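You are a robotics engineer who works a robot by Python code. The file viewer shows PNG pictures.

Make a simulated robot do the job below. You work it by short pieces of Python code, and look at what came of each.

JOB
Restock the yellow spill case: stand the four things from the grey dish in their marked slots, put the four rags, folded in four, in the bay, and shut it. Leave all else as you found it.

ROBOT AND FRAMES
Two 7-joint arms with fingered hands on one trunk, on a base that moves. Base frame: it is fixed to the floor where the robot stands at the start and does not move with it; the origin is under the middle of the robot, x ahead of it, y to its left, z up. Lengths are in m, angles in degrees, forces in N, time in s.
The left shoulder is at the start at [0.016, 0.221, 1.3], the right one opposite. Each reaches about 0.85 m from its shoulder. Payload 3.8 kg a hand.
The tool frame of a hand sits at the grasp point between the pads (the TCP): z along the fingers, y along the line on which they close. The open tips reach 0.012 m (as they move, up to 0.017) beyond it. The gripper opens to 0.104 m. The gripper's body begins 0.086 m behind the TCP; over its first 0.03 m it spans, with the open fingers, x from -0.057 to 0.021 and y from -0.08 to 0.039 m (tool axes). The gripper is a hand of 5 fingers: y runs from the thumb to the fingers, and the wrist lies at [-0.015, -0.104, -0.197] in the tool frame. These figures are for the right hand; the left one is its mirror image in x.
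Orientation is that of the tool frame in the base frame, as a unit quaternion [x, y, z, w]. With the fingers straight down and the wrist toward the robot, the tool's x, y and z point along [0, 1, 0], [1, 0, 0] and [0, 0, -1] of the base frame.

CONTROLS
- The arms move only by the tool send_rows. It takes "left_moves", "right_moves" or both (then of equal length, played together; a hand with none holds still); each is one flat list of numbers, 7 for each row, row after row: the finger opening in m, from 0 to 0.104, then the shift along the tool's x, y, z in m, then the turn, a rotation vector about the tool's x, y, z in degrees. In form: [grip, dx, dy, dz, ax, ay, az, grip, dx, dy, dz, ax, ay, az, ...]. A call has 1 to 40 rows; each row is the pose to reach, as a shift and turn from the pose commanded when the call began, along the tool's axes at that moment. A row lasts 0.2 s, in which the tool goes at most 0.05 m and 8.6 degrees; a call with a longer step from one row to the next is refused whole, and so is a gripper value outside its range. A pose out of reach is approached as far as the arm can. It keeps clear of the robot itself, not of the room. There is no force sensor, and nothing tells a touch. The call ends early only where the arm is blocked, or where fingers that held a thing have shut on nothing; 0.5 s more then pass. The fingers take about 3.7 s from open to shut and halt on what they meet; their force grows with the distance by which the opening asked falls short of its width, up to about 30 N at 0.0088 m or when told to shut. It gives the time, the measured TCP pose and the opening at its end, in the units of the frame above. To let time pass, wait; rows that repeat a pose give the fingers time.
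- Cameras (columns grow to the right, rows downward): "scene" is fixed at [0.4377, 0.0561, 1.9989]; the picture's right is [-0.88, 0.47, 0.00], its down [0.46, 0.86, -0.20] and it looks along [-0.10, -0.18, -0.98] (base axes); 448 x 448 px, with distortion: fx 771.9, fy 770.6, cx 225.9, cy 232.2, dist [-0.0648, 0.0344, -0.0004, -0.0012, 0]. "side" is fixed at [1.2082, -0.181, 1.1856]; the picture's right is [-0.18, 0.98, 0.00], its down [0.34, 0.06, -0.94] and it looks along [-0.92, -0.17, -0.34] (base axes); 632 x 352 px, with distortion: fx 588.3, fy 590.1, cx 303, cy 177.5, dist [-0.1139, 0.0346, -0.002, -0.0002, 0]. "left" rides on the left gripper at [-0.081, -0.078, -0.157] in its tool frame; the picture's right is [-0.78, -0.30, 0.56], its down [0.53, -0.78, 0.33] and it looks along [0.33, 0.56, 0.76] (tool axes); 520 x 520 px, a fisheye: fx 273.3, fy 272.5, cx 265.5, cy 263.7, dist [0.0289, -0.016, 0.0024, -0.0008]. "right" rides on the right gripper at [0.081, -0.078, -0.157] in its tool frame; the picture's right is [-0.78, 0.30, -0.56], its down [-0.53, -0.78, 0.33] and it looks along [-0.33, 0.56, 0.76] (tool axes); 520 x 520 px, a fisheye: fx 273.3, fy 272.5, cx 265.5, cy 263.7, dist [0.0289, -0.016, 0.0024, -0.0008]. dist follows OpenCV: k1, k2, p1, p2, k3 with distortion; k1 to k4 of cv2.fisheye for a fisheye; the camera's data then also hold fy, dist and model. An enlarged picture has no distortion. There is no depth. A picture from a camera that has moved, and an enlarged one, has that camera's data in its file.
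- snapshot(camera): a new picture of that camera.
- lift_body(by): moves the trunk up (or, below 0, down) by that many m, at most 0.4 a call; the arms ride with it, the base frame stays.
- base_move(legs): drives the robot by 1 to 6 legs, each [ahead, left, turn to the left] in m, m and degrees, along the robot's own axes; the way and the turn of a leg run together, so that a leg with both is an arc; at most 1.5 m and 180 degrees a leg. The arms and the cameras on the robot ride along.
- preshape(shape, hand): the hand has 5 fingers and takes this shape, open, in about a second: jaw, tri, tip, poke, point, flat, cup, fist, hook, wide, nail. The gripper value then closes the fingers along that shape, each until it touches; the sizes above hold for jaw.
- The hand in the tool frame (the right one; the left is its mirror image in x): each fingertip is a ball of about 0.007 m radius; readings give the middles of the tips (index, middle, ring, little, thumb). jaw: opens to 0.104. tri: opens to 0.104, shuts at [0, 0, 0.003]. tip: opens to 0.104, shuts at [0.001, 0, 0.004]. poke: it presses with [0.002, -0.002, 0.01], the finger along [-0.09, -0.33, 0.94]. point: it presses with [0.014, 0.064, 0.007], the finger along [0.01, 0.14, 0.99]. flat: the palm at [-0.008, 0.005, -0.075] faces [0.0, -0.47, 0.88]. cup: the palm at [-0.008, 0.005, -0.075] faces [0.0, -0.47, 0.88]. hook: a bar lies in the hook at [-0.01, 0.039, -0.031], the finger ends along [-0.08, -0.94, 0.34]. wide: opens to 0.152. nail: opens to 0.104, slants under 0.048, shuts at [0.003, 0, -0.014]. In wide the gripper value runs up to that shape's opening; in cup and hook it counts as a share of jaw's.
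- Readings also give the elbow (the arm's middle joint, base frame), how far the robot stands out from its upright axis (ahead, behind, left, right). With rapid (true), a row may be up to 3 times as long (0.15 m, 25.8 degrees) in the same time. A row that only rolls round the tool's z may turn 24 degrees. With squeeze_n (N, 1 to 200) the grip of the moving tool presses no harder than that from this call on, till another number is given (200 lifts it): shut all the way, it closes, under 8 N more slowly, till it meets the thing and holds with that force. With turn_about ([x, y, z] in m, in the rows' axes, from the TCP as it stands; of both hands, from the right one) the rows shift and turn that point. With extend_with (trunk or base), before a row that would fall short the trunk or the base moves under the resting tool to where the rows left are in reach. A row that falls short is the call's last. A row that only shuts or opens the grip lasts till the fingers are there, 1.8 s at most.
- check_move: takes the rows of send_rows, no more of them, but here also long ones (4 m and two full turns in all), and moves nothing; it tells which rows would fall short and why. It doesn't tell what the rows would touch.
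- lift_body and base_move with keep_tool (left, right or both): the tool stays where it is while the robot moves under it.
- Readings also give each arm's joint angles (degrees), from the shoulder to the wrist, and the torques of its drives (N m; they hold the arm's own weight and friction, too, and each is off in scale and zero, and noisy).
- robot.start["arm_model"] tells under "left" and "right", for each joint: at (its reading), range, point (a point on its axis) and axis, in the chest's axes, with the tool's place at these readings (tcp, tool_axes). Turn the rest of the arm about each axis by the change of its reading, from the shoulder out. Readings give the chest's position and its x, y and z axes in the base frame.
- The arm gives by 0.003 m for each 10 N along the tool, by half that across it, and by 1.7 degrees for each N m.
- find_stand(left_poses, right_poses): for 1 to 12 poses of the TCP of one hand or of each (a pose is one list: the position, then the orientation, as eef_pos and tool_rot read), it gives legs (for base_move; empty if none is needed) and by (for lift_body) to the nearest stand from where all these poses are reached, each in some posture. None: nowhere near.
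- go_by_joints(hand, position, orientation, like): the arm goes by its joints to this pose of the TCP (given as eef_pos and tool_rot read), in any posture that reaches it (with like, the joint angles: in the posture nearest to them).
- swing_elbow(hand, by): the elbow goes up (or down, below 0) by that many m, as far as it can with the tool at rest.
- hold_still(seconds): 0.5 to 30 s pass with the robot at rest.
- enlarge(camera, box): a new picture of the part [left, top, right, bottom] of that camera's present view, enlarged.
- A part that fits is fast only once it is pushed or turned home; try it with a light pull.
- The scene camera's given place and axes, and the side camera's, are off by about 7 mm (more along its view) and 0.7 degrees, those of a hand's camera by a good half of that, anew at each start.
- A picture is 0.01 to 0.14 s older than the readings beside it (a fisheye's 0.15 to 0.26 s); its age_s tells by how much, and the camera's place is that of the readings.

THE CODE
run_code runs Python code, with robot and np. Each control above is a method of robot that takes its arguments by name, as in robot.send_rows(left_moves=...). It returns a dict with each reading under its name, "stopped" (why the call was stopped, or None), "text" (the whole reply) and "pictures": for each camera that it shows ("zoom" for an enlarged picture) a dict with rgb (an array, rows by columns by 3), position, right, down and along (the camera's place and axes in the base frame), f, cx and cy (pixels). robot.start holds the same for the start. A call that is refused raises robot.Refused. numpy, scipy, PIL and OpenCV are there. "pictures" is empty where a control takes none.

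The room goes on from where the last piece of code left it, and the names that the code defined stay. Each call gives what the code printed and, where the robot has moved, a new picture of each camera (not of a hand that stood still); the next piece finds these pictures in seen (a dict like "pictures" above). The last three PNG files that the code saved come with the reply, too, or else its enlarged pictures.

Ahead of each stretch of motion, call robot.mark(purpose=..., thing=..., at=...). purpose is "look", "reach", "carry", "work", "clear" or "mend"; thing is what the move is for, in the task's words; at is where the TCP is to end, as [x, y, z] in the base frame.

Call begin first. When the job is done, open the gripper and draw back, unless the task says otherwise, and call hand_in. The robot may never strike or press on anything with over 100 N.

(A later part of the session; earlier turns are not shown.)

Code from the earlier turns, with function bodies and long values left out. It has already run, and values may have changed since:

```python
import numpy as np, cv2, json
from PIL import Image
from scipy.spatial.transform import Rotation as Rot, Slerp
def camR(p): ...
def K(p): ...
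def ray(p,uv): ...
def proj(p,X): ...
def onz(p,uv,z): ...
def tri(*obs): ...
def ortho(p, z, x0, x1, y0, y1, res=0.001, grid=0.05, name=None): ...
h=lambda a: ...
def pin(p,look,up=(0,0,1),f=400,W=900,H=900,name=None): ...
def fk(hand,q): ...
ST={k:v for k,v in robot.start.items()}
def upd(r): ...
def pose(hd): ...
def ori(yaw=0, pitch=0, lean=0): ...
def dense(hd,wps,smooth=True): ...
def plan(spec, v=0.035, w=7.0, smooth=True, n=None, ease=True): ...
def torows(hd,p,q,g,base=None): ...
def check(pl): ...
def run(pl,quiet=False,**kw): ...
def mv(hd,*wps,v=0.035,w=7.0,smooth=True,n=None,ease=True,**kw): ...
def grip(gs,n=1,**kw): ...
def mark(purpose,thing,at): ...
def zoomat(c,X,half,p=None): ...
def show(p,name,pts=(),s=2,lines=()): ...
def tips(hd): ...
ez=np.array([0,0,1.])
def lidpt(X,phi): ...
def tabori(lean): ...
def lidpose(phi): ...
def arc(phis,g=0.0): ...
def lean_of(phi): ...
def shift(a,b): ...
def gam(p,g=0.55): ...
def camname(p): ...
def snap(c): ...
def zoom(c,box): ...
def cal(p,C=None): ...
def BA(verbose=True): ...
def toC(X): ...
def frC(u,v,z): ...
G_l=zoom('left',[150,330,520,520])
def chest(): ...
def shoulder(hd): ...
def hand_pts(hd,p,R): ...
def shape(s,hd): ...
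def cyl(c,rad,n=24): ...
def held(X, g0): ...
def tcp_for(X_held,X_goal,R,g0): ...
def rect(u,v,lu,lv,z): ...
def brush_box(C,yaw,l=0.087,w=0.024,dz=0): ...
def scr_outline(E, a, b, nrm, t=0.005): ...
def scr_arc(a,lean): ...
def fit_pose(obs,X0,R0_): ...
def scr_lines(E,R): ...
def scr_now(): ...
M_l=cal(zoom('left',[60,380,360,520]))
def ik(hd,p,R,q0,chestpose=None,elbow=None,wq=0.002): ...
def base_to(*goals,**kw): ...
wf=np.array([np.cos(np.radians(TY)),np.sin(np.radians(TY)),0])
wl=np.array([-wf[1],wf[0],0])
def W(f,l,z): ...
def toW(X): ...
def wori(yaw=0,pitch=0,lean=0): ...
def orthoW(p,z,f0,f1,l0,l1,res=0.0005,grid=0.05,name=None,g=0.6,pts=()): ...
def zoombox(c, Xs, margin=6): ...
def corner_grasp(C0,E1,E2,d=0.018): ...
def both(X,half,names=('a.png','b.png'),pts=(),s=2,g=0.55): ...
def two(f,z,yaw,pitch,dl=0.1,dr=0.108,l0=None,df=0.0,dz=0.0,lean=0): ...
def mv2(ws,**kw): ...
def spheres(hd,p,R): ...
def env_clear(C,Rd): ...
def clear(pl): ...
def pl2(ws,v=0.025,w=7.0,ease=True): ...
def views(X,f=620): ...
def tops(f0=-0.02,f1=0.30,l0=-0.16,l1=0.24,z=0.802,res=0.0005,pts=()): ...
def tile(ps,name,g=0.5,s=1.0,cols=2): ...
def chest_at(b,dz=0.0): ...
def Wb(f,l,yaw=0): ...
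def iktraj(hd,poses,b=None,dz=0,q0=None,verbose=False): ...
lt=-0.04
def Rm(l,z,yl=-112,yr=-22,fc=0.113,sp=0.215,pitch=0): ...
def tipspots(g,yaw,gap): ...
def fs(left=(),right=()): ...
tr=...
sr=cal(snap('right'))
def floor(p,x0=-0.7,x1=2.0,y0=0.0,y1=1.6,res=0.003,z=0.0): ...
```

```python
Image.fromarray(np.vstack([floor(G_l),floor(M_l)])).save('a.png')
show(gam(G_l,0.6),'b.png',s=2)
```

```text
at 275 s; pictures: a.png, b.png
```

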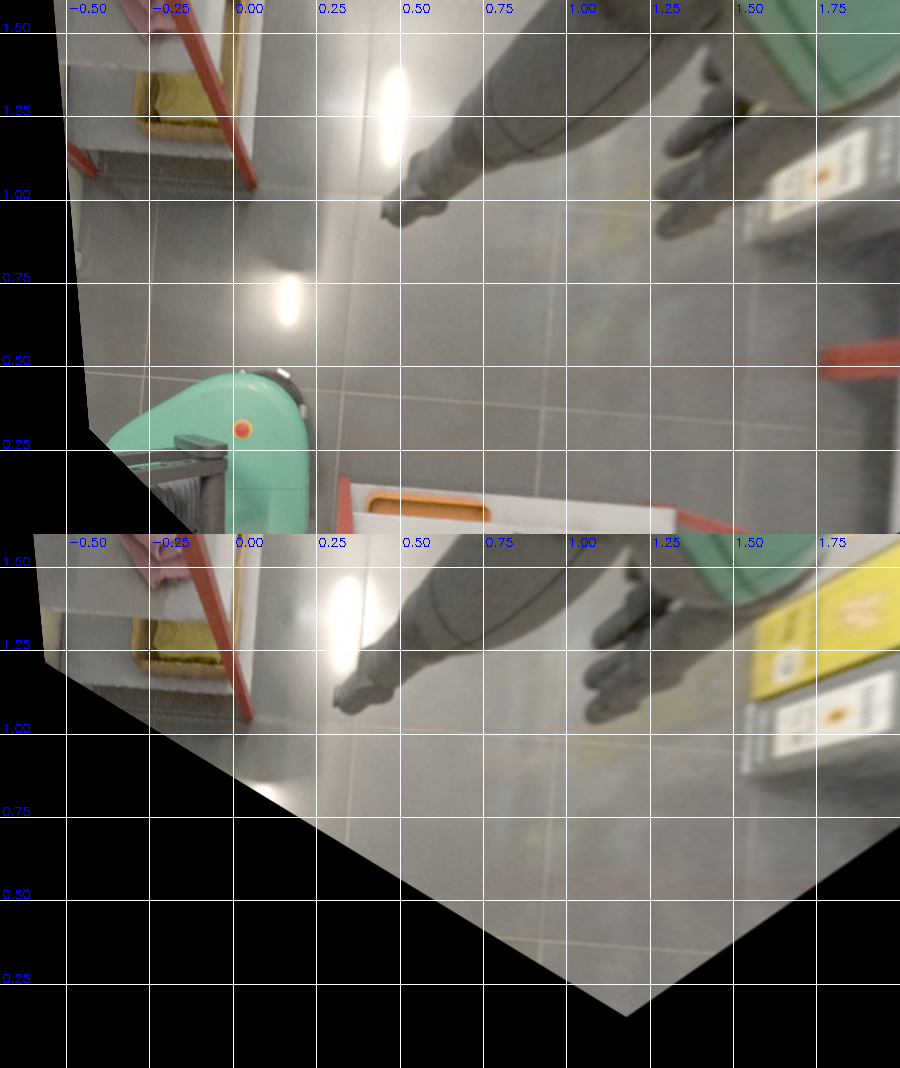

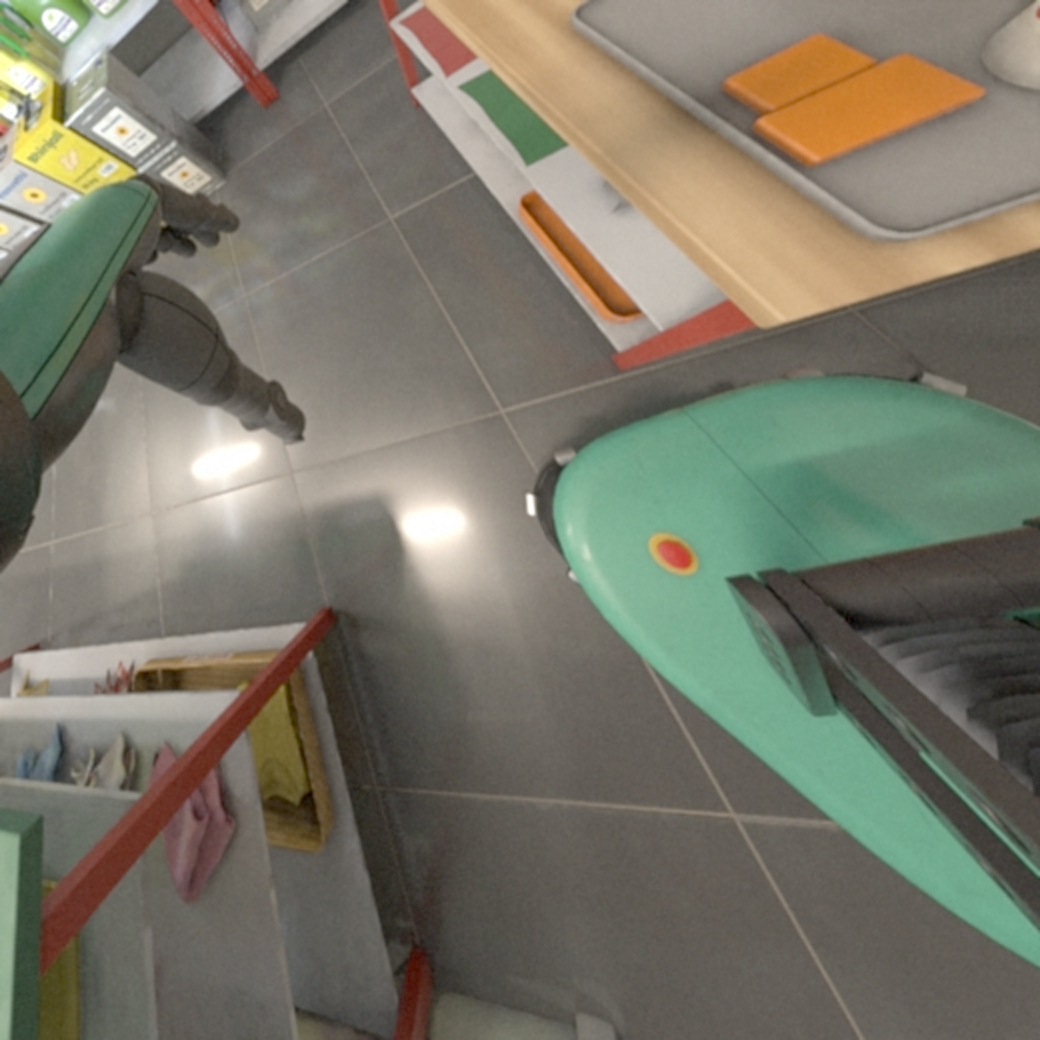

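```python
def viabase(pR,b):
    # pose now that the base's move to b will carry to pR
    x,y,th=ST['robot x, y, heading']; Rz=Rot.from_euler('z',th-b[2],degrees=True)
    return (Rz.apply(np.array(pR[0])-[b[0],b[1],0])+[x,y,0],Rz*pR[1])+tuple(pR[2:])
BF=Wb(-0.355,0.16,-34)
lt=-0.035; SP=0.19
Lh,Rh=Rm(lt,1.078,yl=-102,yr=-7,sp=SP)
L0_,R0_=viabase(Lh,BF),viabase(Rh,BF); print(toW(L0_[0]),toW(R0_[0]))
def mid(a,b,t): return (a[0]*(1-t)+b[0]*t, Slerp([0,1],Rot.concatenate([a[1],b[1]]))(t))
def pair(c,ang,sp,yl,yr,pitch=0):
    d=(wl*np.cos(np.radians(ang))-wf*np.sin(np.radians(ang)))*sp/2
    return (c+d,wori(yl,pitch)),(c-d,wori(yr,pitch))
ws=[pair(W(0.15,0.045,0.97),-8,SP,-55,48),pair(W(0.16,0.07,1.05),-30,SP,-60,38),(L0_,R0_)]
pl=pl2(ws,v=0.03); clear(pl); r=check(pl)
```

```text
[0.2462 0.1545 1.078 ] [0.0894 0.0472 1.078 ]
clear {'lid': 0.099, 'shelf': 0.072, 'wall': 0.338, 'case': 0.146, 'hands': 0.093}
every row is in reach
left fingertips at the last pose, as now bent (base frame): [[1.006, -0.056, 1.073], [1.019, -0.062, 1.135], [1.026, -0.077, 1.142], [1.031, -0.088, 1.146], [1.021, -0.052, 1.074]]
right fingertips at the last pose, as now bent (base frame): [[0.922, 0.111, 1.075], [0.909, 0.109, 1.135], [0.894, 0.105, 1.142], [0.882, 0.101, 1.147], [0.91, 0.12, 1.074]]
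at 275 s; pictures: scene, side
```

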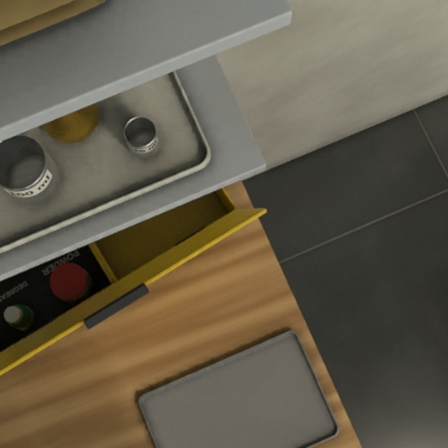

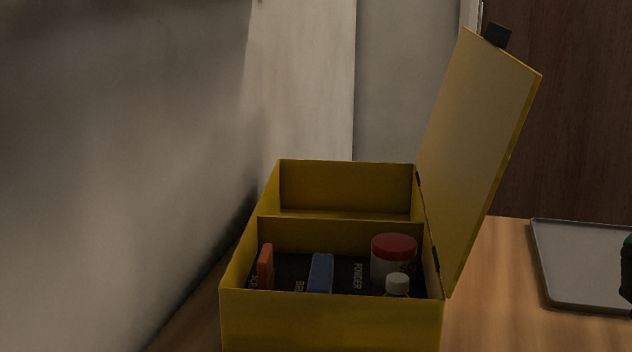

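```python
mark('work','purple rag',R0_[0]); run(pl)
ql,qr=views(W(0.17,0.1,0.95),f=450)
```

```text
left rows 10 at [ 1.0137 -0.0546  1.0774] err mm [ 0.4 -1.  -0.6] deg 0.2 grip 0.0 elbow [1.2309, 0.2498, 1.1589] q [61.7, 29.5, -35.5, 73.1, 76.1, -86.9, -41.4]
right rows 10 at [0.9186 0.1098 1.0775] err mm [ 0.9 -0.8 -0.5] deg 0.5 grip 0.0 elbow [0.555, 0.2729, 1.1911] q [73.2, 26.4, -71.7, 116.6, 47.7, -85.8, 55.5]
at 278 s; pictures: scene, right, left, side, a.png, b.png
```

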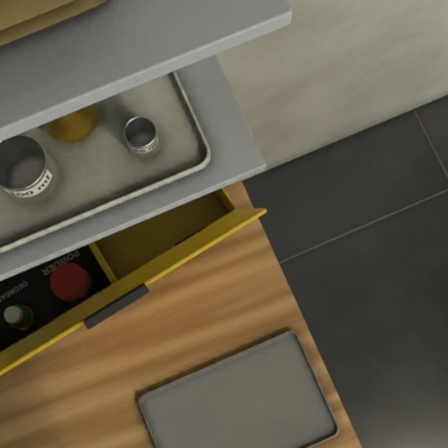

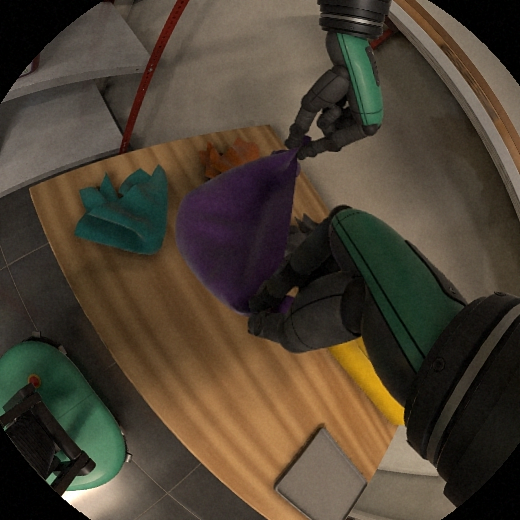

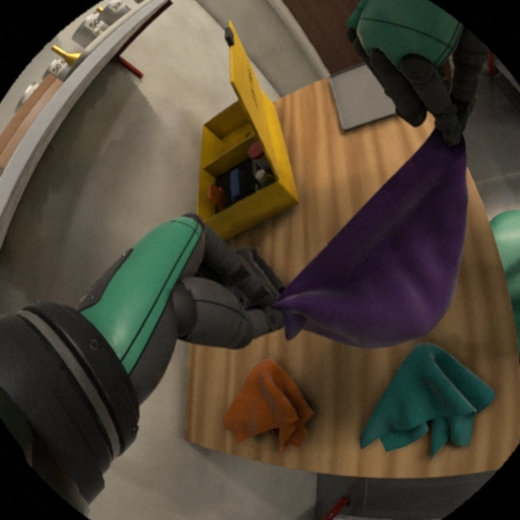

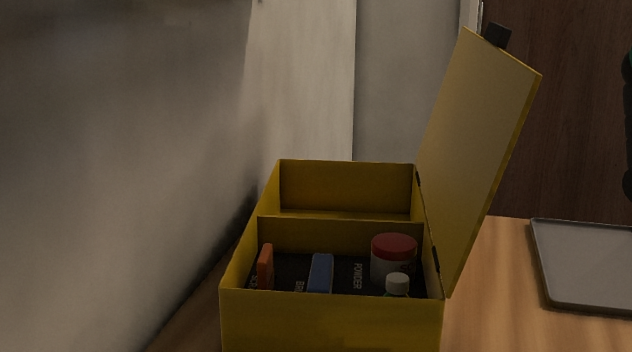

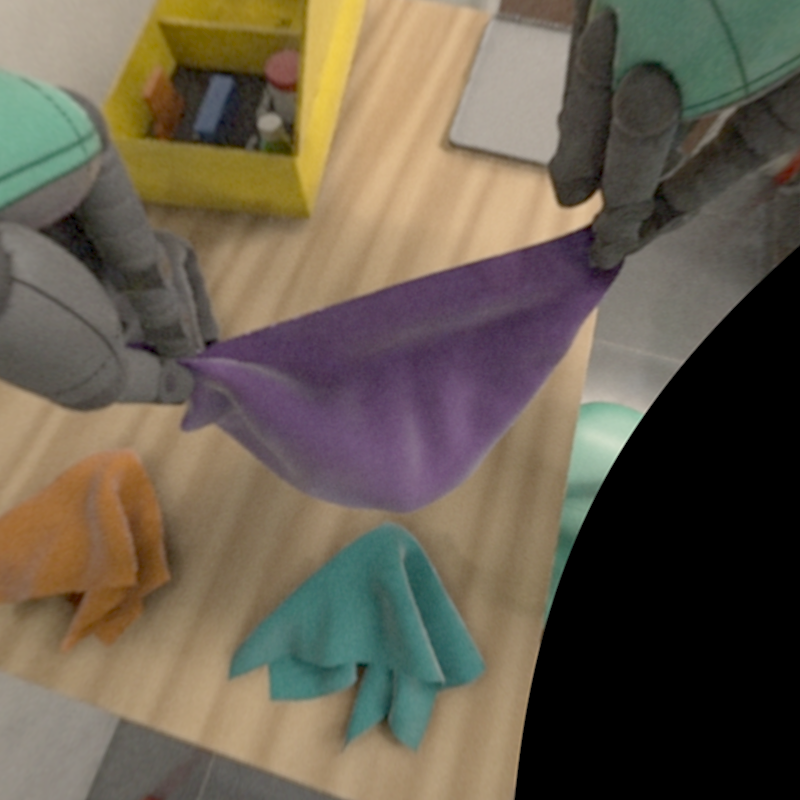

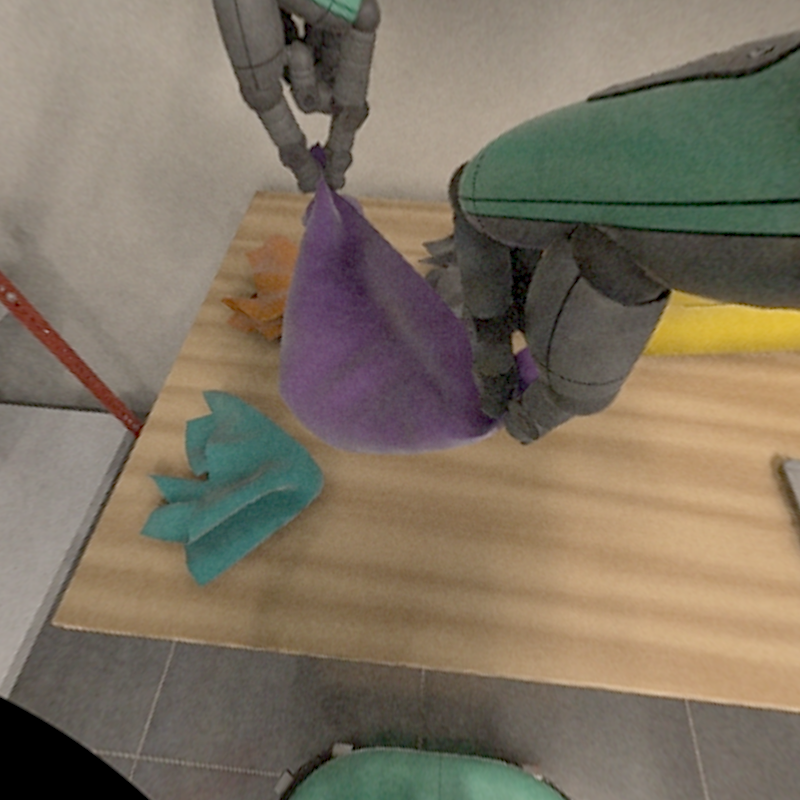

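```python
mark('work','purple rag',Rh[0]); base_to(BF)
print(toW(pose('left')[0]),toW(pose('right')[0]))
ql,qr=views(W(0.11,-0.035,0.93),f=450)
```

```text
base [1.0622, 0.5481, -128.2] R [0.8387, 0.1875, 1.0775] L [0.8236, -0.0019, 1.0771]
[ 0.2085 -0.0384  1.0771] [ 0.0185 -0.0372  1.0775]
at 281 s; pictures: scene, right, left, side, a.png, b.png
```

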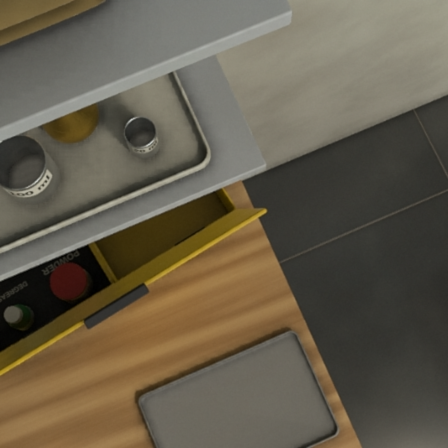

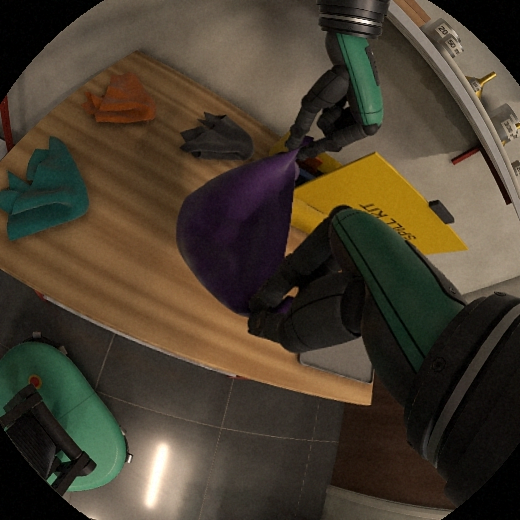

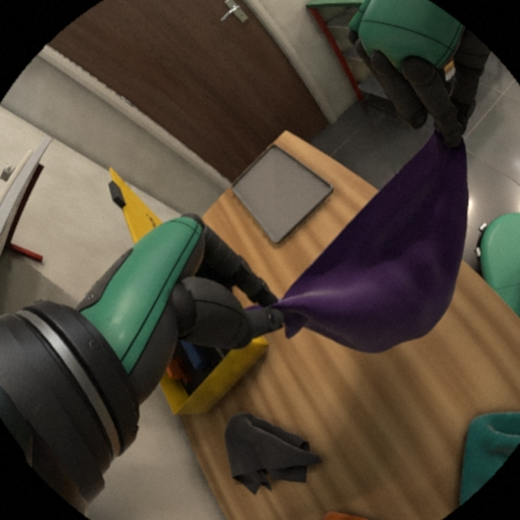

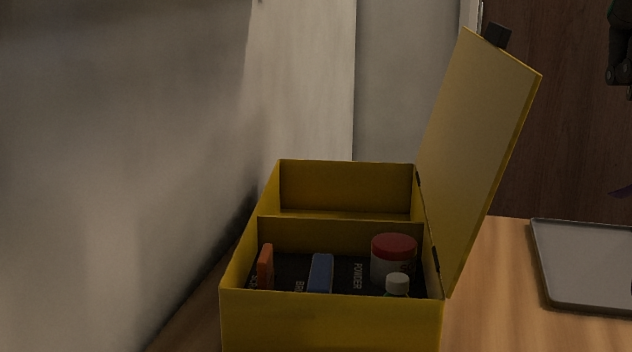

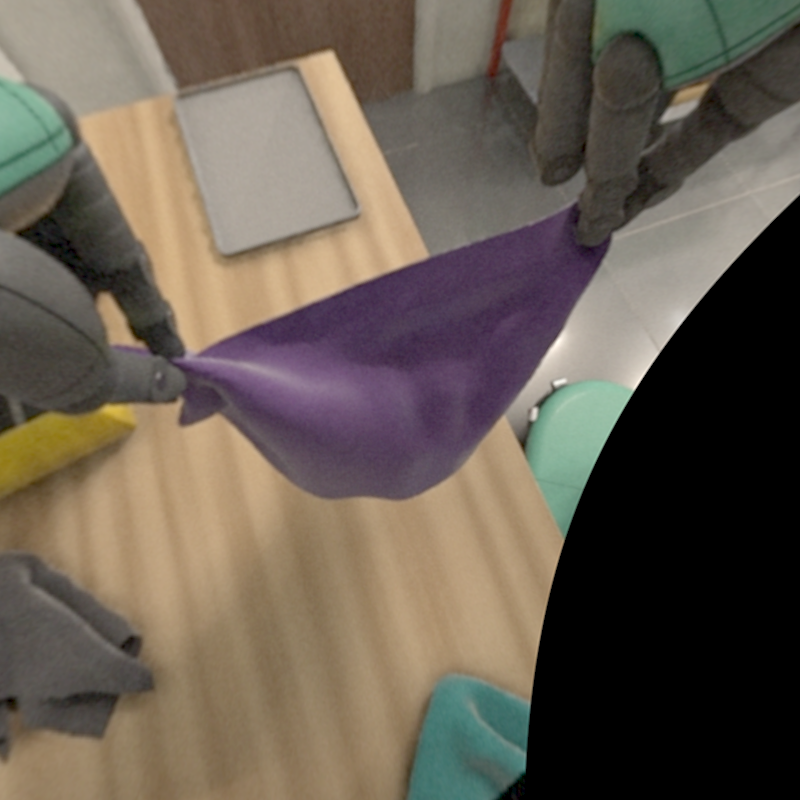

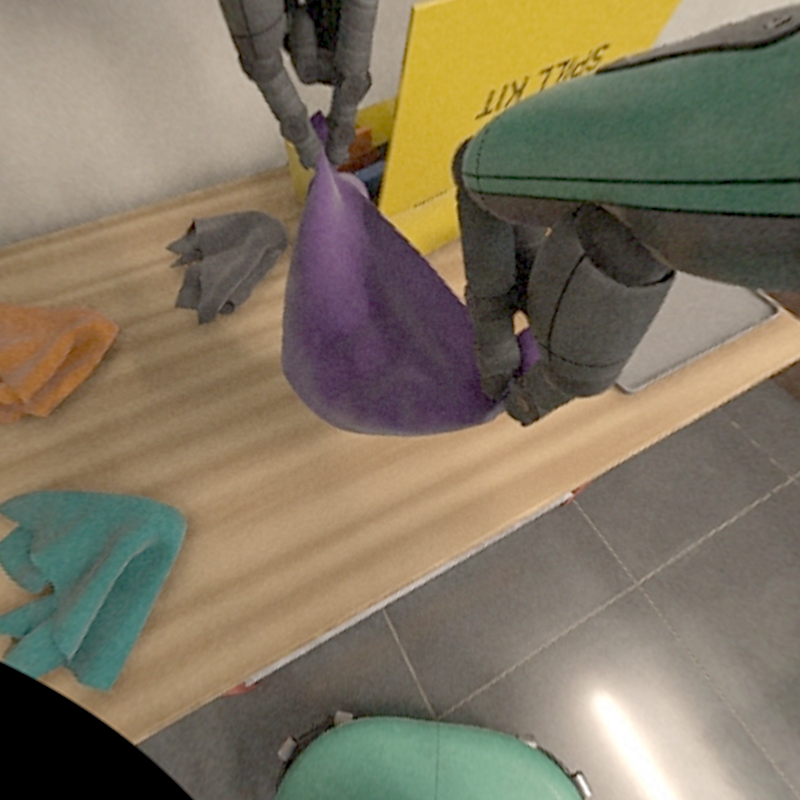

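```python
zs=cal(zoom('side',[520,130,632,230])); show(gam(zs,0.5),'a.png',s=1)
pts=[W(0.25,-0.038,0.825),W(-0.025,-0.038,0.825),W(0.113,-0.038,0.825),W(0.113,0.02,0.93),W(0.113,0.02,0.825)]
show(gam(ql),'b.png',pts=pts,s=1); show(gam(qr),'c.png',pts=pts,s=1)
print(toW(ql['position']),toW(qr['position']))
```

```text
[0.1474 0.0611 1.2392] [-0.0535  0.0538  1.2352]
at 282 s; pictures: a.png, b.png, c.png
```

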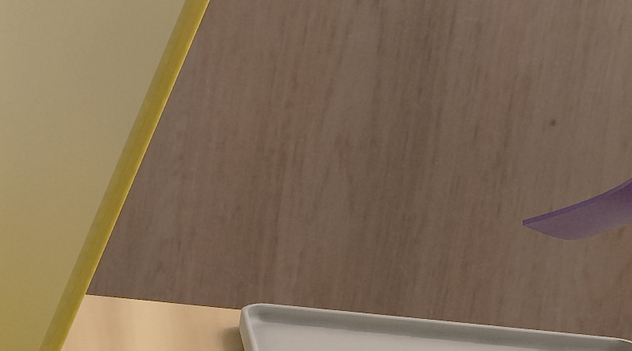

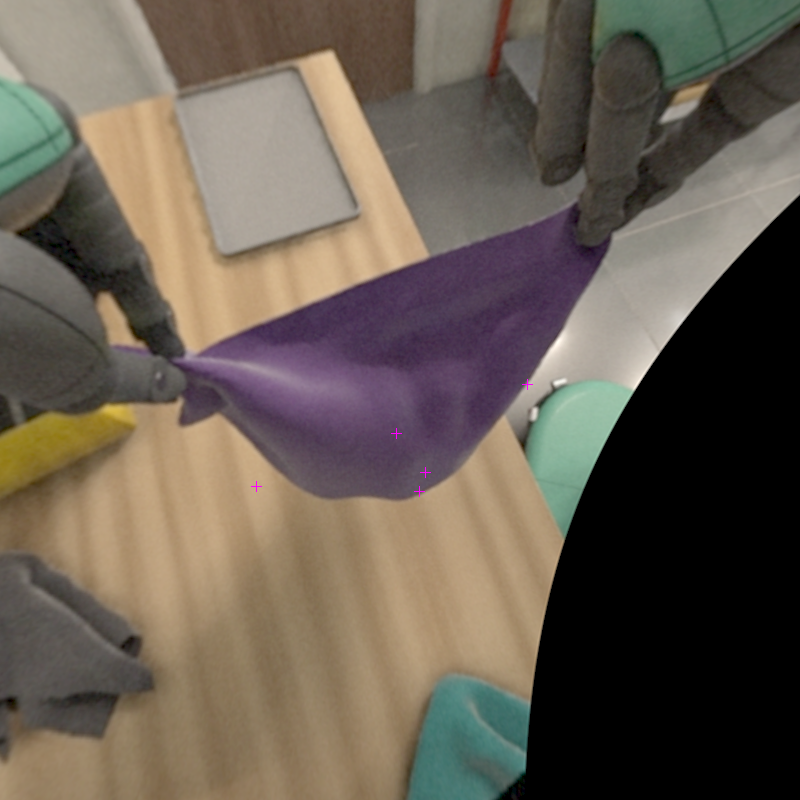

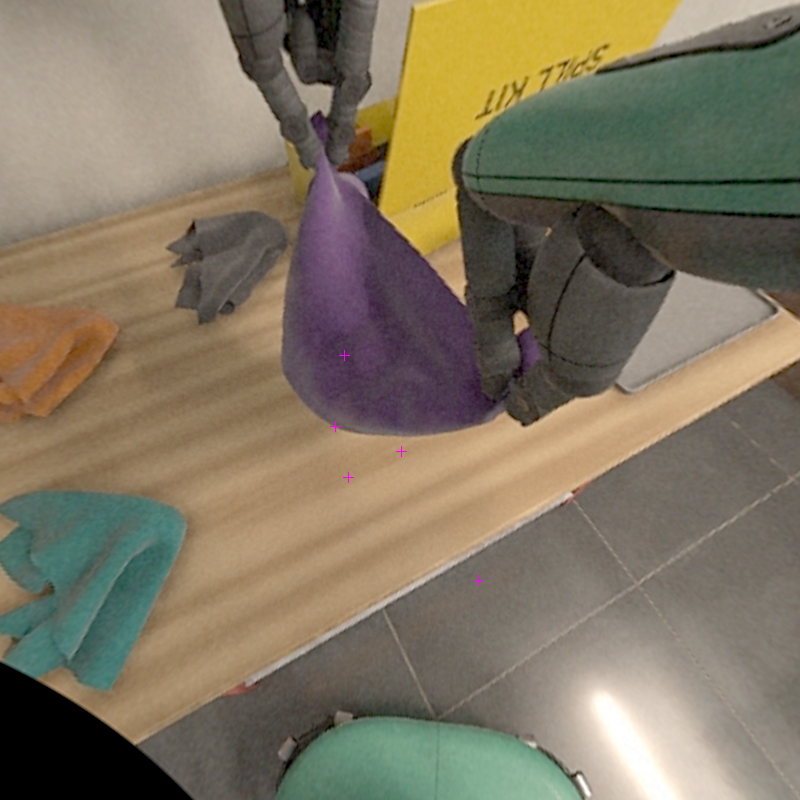

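```python
X,res=tri((ql,(183,423)),(zs,(523,222))); print(toW(X),res)
z1=cal(zoomat('left',X,44)); z2=cal(zoomat('right',X,44)); z3=cal(zoomat('left',W(0.11,-0.03,1.0),130)); z4=cal(zoomat('right',W(0.11,-0.03,1.0),130))
tile([z1,z2,z3,z4],'a.png',g=0.42)
print(toW(tri((ql,(370,497)),(qr,(310,415)))[0]))
```

```text
[ 0.2361 -0.0369  1.0366] [0.0152 0.0152]
[0.154  0.0242 0.8946]
at 282 s; pictures: a.png
```

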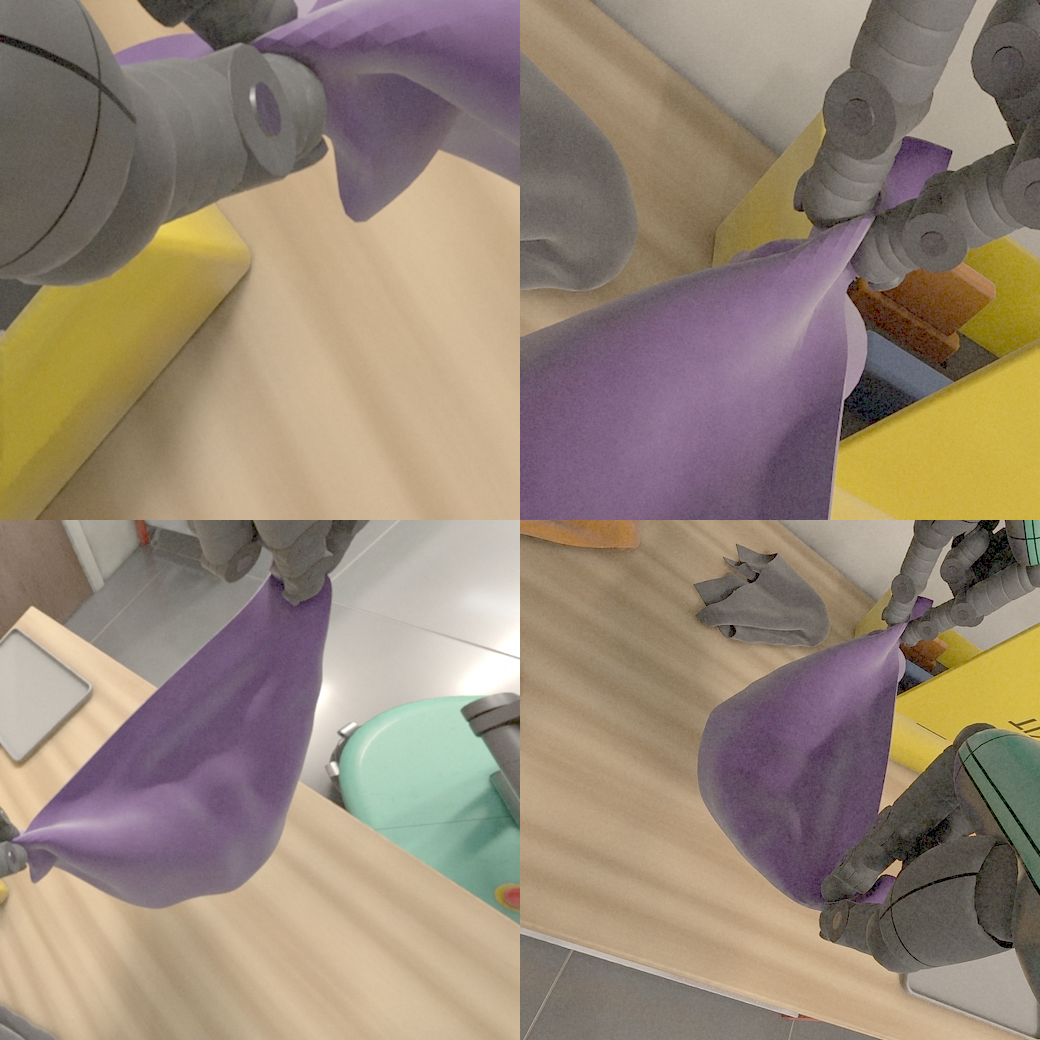

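```python
def Bd(a,l,z):
    x,y,th=ST['robot x, y, heading']; t=np.radians(th); return np.array([x+a*np.cos(t)-l*np.sin(t),y+a*np.sin(t)+l*np.cos(t),z])
def bori(yaw=0,pitch=0,lean=0): return ori(ST['robot x, y, heading'][2]+yaw,pitch,lean)
def toB(X):
    x,y,th=ST['robot x, y, heading']; t=np.radians(th); X=np.array(X); d=X[...,:2]-[x,y]
    return np.stack([d@[np.cos(t),np.sin(t)],d@[-np.sin(t),np.cos(t)],X[...,2]],-1).round(4)
print(toB(pose('left')[0]),toB(pose('right')[0]))
pR=Bd(0.50,-0.01,1.19); pL=Bd(0.45,0.20,0.98)
pl=plan({'left':[(pose('left')[0]+Bd(0,0.03,0.01)-Bd(0,0,0),bori(-55,0,10),0.05),(Bd(0.49,0.22,1.04),bori(-15,0,40),0.055),(pL,bori(25,0,70),0.06)],
         'right':[(Bd(0.43,0.03,1.10),bori(25,8),0.0),(Bd(0.47,0.0,1.16),bori(20,25),0.0),(pR,bori(15,40),0.0)]},v=0.03)
clear(pl); r=check(pl)
```

```text
[0.5798 0.1526 1.0771] [0.4216 0.0474 1.0775]
clear {'lid': 0.061, 'shelf': 0.019, 'wall': 0.322, 'case': 0.238, 'hands': 0.114}
every row is in reach
left fingertips at the last pose, as now bent (base frame): [[0.935, 0.065, 0.979], [0.997, 0.061, 0.992], [1.01, 0.06, 0.979], [1.019, 0.059, 0.969], [0.94, 0.08, 0.979]]
right fingertips at the last pose, as now bent (base frame): [[0.747, 0.159, 1.189], [0.754, 0.201, 1.233], [0.741, 0.213, 1.237], [0.732, 0.221, 1.24], [0.746, 0.169, 1.18]]
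at 282 s; pictures: scene, side
```

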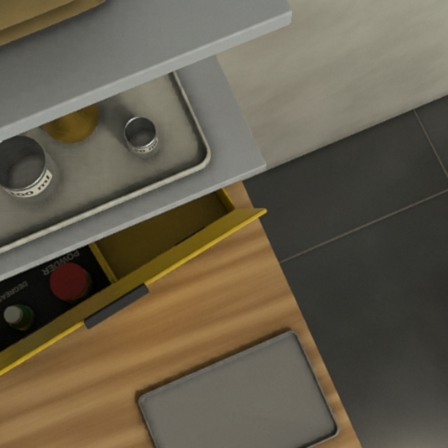

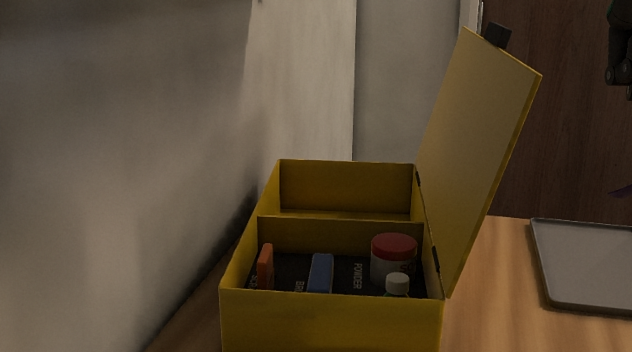

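```python
mark('mend','purple rag',pL)
grip({'left':0.03})
pl=plan({'left':[(Bd(0.53,0.18,1.06),bori(-52,0,12),0.045),(Bd(0.47,0.21,1.02),bori(-15,0,42),0.055),(pL,bori(25,0,70),0.06)],
         'right':[(Bd(0.43,0.03,1.10),bori(25,8),0.0),(Bd(0.47,0.0,1.16),bori(20,25),0.0),(pR,bori(15,40),0.0)]},v=0.03)
c=clear(pl)
if min(c.values())>0.03: run(pl)
ql,qr=views(pR-ez*0.2,f=450)
```

```text
{'left': 0.0312}
clear {'lid': 0.067, 'shelf': 0.047, 'wall': 0.35, 'case': 0.242, 'hands': 0.112}
left rows 18 at [0.9416 0.0714 0.9792] err mm [ 0.5  0.6 -0.8] deg 0.4 grip 0.0583 elbow [1.3832, 0.364, 1.0261] q [-21.6, 28.7, 6.5, 119.9, 67.7, -27.4, 37.1]
right rows 18 at [0.7451 0.1609 1.1902] err mm [-0.  -0.5  0.2] deg 0.3 grip 0.0 elbow [0.604, 0.598, 1.1902] q [69.6, 40.9, -68.2, 130.1, 9.5, -74.4, 69.2]
at 288 s; pictures: scene, right, left, side, a.png, b.png
```

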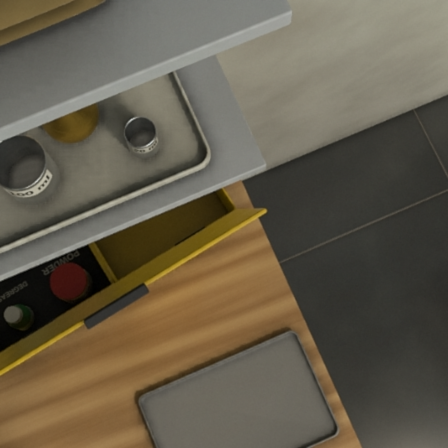

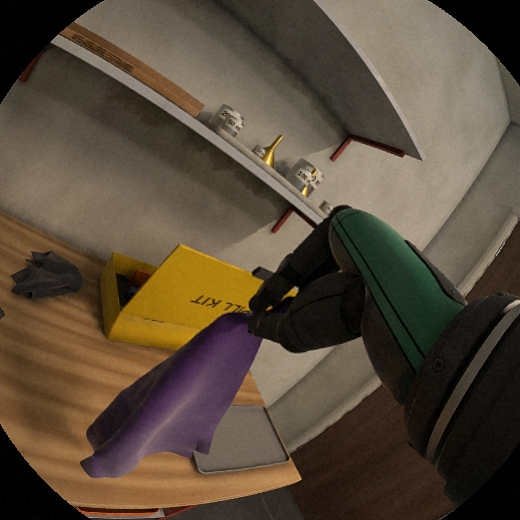

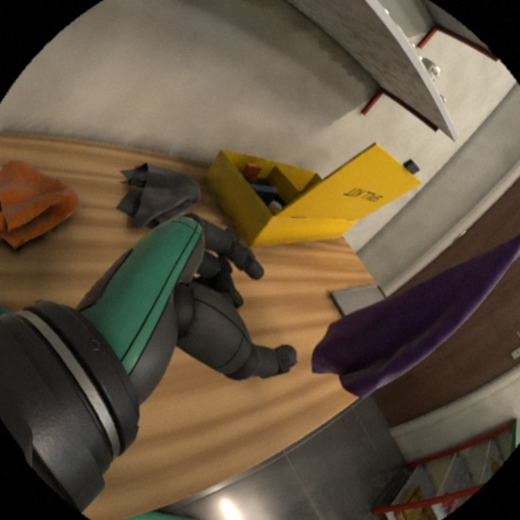

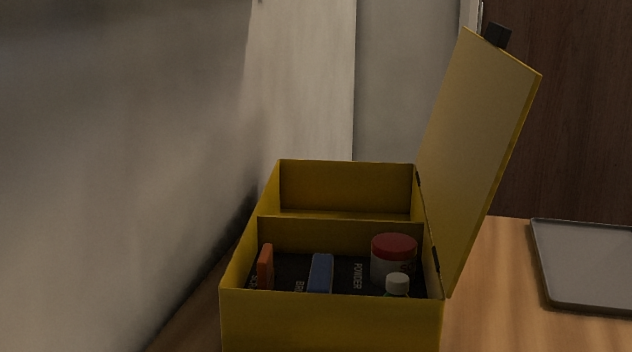

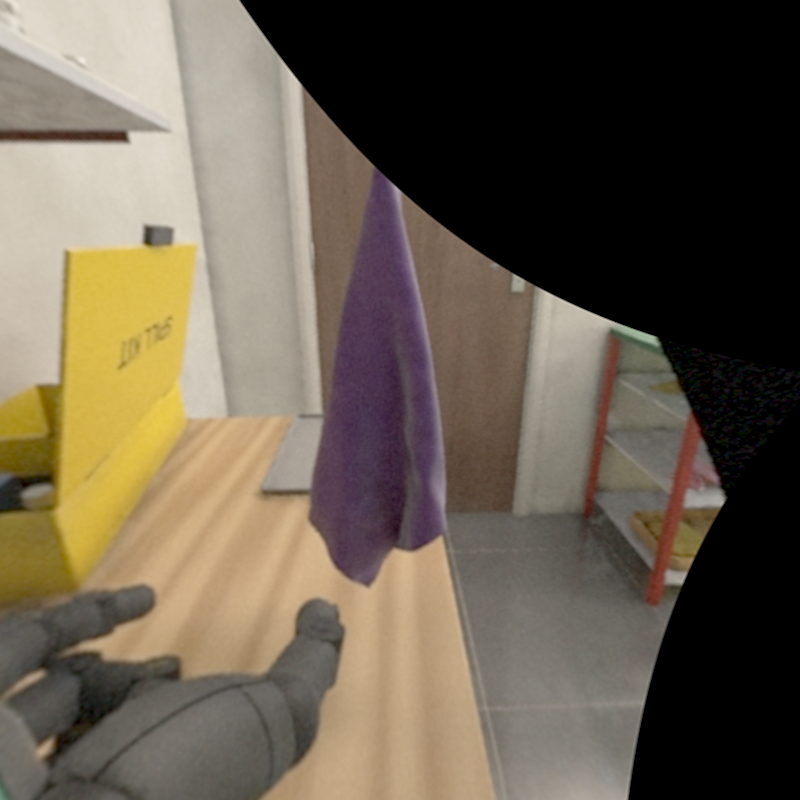

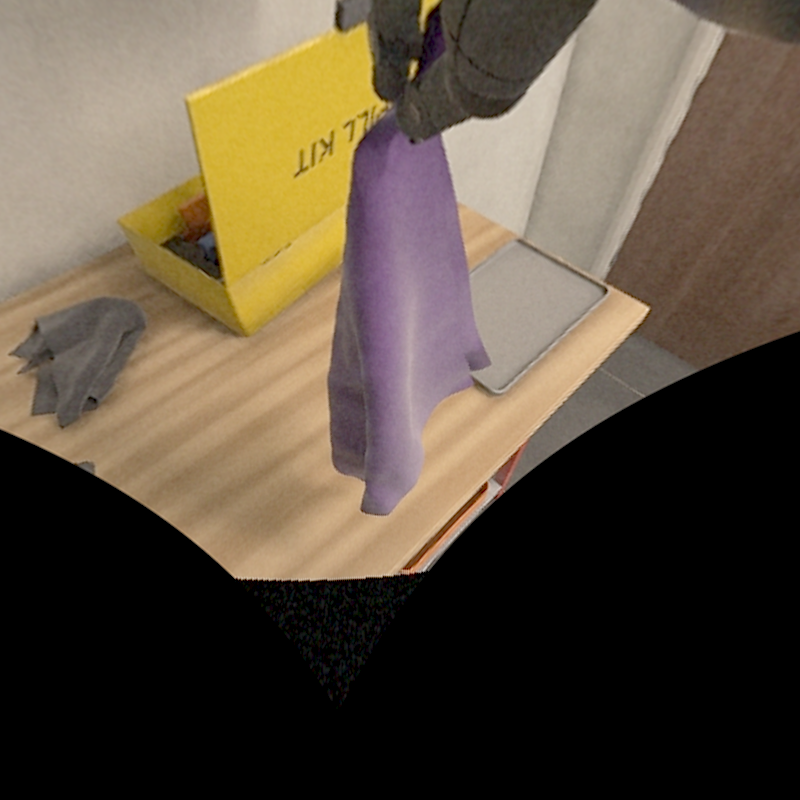

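```python
X=onz(qr,(480,372),0.95); print(toW(X),toW(pose('right')[0]),toW(qr['position']),toW(ql['position']))
z1=cal(zoomat('right',X,45)); z2=cal(zoomat('right',pR-ez*0.22,110)); z3=cal(zoomat('left',pR-ez*0.25,70)); z4=cal(zoomat('right',pR,70))
tile([z1,z2,z3,z4],'a.png',g=0.45)
```

```text
[ 0.0432 -0.2176  0.95  ] [ 0.0519 -0.1286  1.1902] [-0.0785 -0.0003  1.2573] [0.0649 0.2102 1.111 ]
at 289 s; pictures: a.png
```

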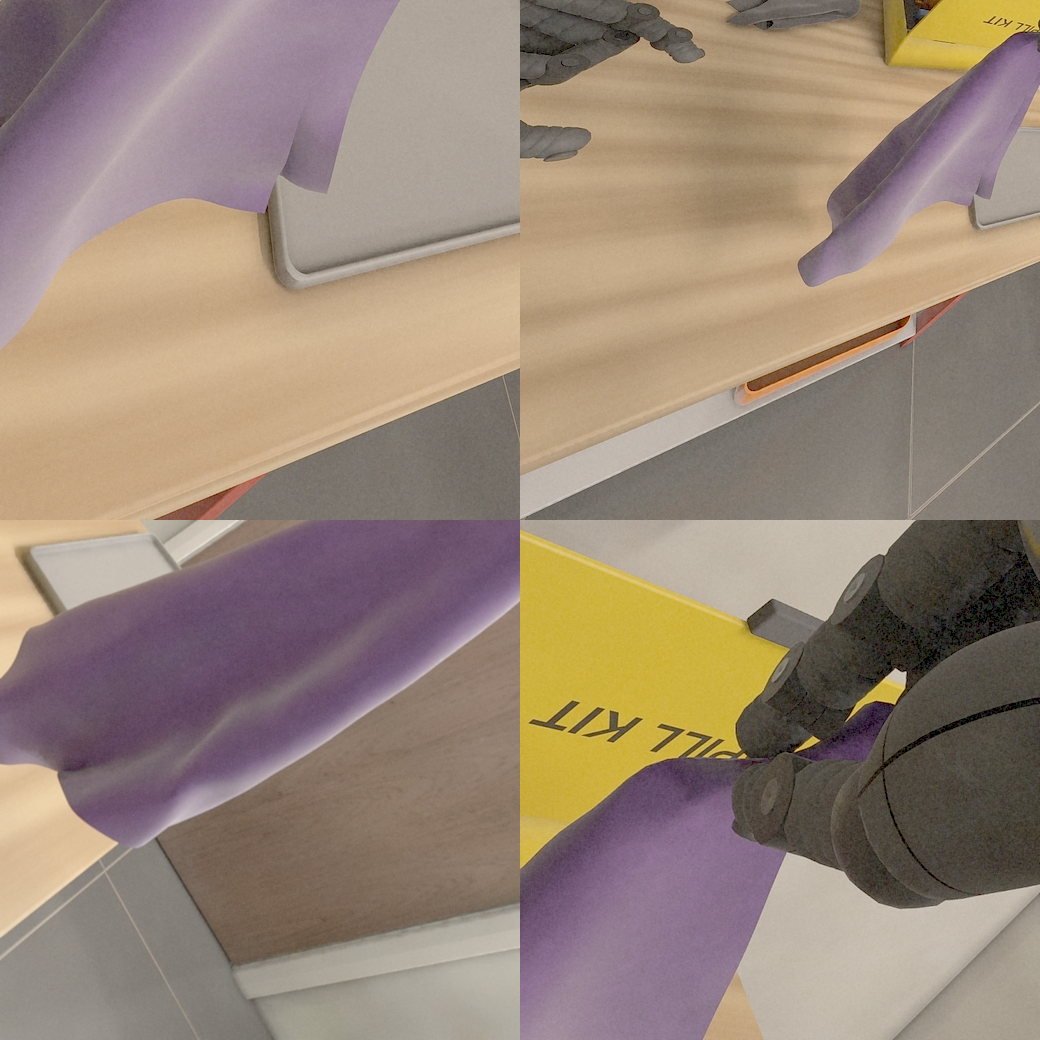

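```python
for yaw,pitch,lean,P in [(140,0,40,(0.47,-0.05,1.16)),(160,0,45,(0.45,-0.08,1.16)),(150,20,40,(0.45,-0.05,1.16)),(160,30,30,(0.42,-0.05,1.16)),(170,30,30,(0.40,-0.05,1.16))]:
    ws=[(Bd(*P),bori(y_,p_,l_)) for y_,p_,l_ in np.linspace((15,40,0),(yaw,pitch,lean),7)]
    o,e,m=iktraj('right',ws); print(yaw,pitch,lean,e,m,o[-1][0],toB(o[-1][1][[3,5]]))
```

```text
140 0 40 0.0 [94. 67. 77.  5. 46. 37. 67.] [  72.1   44.   -55.8   96.3  118.2  -77.6 -105.1] [[ 0.2388 -0.4052  1.21  ]
 [ 0.4762 -0.2056  1.321 ]]
160 0 45 0.0039 [98. 65. 77.  0. 38. 21. 46.] [  69.3   42.4  -51.4   88.6  126.2  -94.2 -125.7] [[ 0.2409 -0.3997  1.199 ]
 [ 0.5046 -0.2368  1.31  ]]
150 20 40 0.0 [97. 54. 76.  1. 33. 13. 52.] [  70.3   31.   -51.7   74.   131.4 -102.4 -119.8] [[ 0.2702 -0.3512  1.191 ]
 [ 0.5517 -0.2061  1.284 ]]
160 30 30 0.0184 [87. 48. 70.  0. 16.  0. 49.] [  83.1   24.8  -73.4   60.9  148.1 -115.  -123.4] [[ 0.295  -0.3165  1.237 ]
 [ 0.5816 -0.1584  1.27  ]]
170 30 30 0.032 [72. 46. 46.  0.  0.  0. 33.] [  98.4   23.4 -101.4   62.6  164.  -115.  -138.6] [[ 0.2986 -0.3098  1.296 ]
 [ 0.5735 -0.1303  1.271 ]]
at 289 s; pictures: none, as the robot has not moved
```

```python
pR=Bd(0.46,-0.04,1.175)
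pl=plan({'right':[(Bd(0.485,-0.02,1.18),bori(60,22,15),0.0),(Bd(0.47,-0.03,1.175),bori(105,8,30),0.0),(pR,bori(150,0,42),0.0)]},v=0.03,w=7.5)
clear(pl); r=check(pl)
if 'every row' in r['text']:
    mark('mend','purple rag',pR); run(pl)
ql,qr=views(pR-ez*0.2,f=520)
```

```text
clear {'lid': 0.235, 'shelf': 0.28, 'wall': 0.583, 'case': 0.408, 'hands': 0.24}
every row is in reach
right fingertips at the last pose, as now bent (base frame): [[0.747, 0.212, 1.172], [0.732, 0.24, 1.224], [0.732, 0.233, 1.24], [0.733, 0.227, 1.251], [0.737, 0.203, 1.174]]
right rows 19 at [0.7465 0.2123 1.1757] err mm [0.3 1.  0.7] deg 0.2 grip 0.0 elbow [0.5949, 0.599, 1.23] q [78.3, 42.5, -61.7, 92.1, 126.8, -81.3, -114.8]
at 294 s; pictures: scene, right, side, a.png, b.png
```

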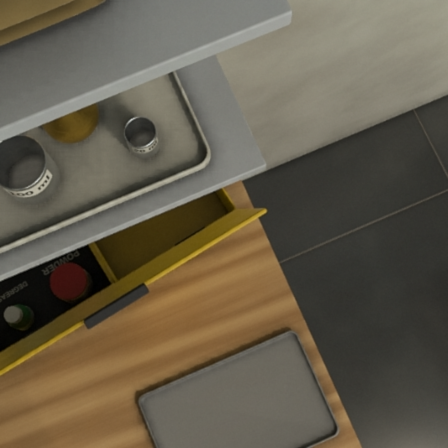

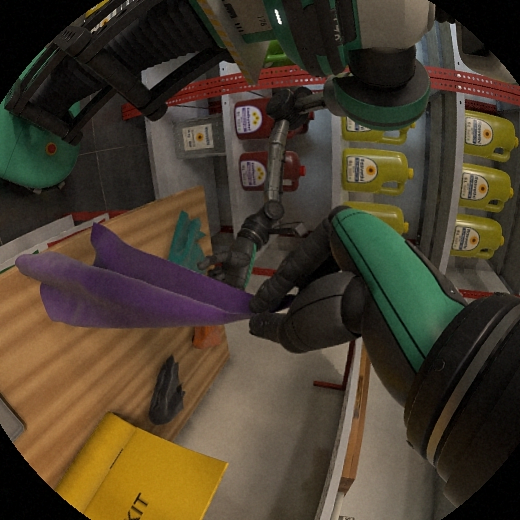

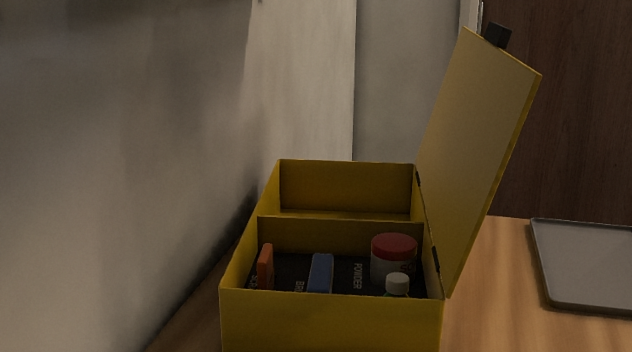

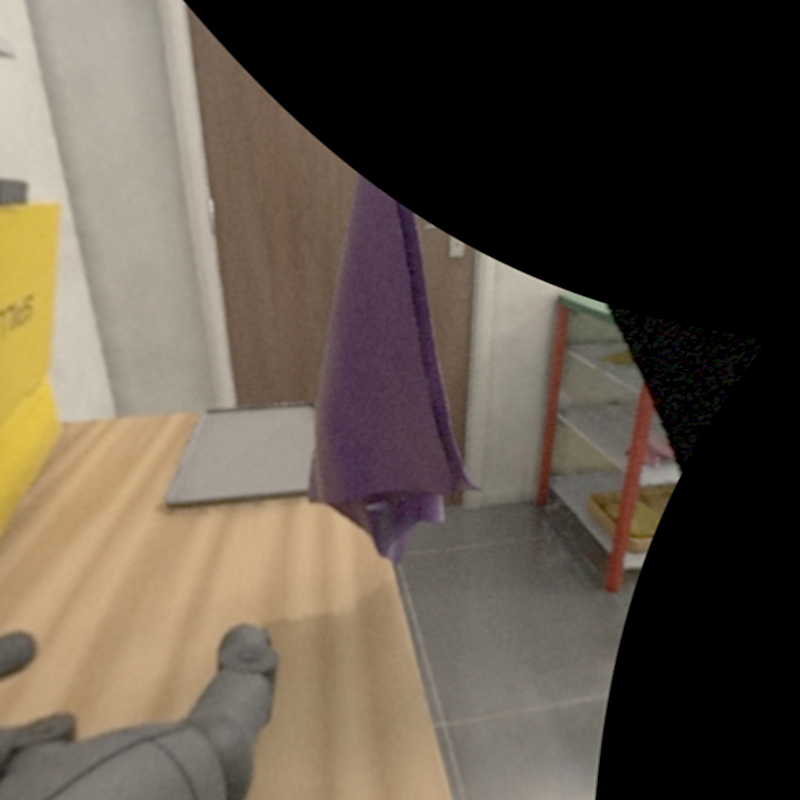

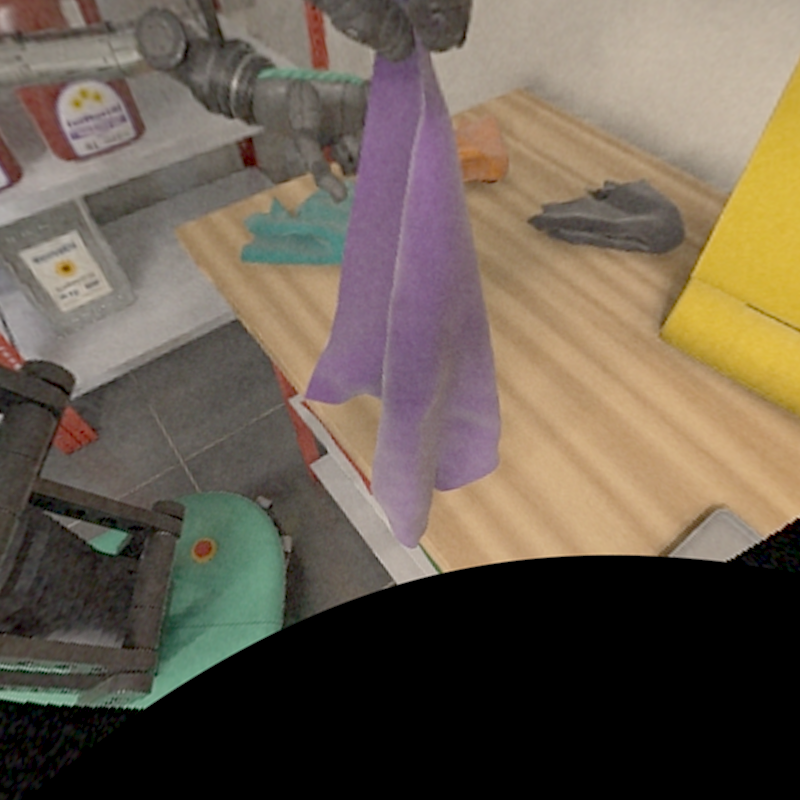

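```python
A,res=tri((ql,(481,488)),(qr,(307,400))); print(toB(A),toW(A),res)
z1=cal(zoomat('left',A,44)); z2=cal(zoomat('right',A,44)); show(gam(z1,0.4),'a.png',pts=[A]); show(gam(z2,0.5),'b.png',pts=[A])
print(toB(z1['position']),toB(z2['position']))
```

```text
[ 0.3929 -0.0092  0.9357] [-0.037  -0.0682  0.9357] [0.0029 0.0029]
[0.3218 0.2787 1.111 ] [ 0.4488 -0.2235  1.2389]
at 296 s; pictures: a.png, b.png
```

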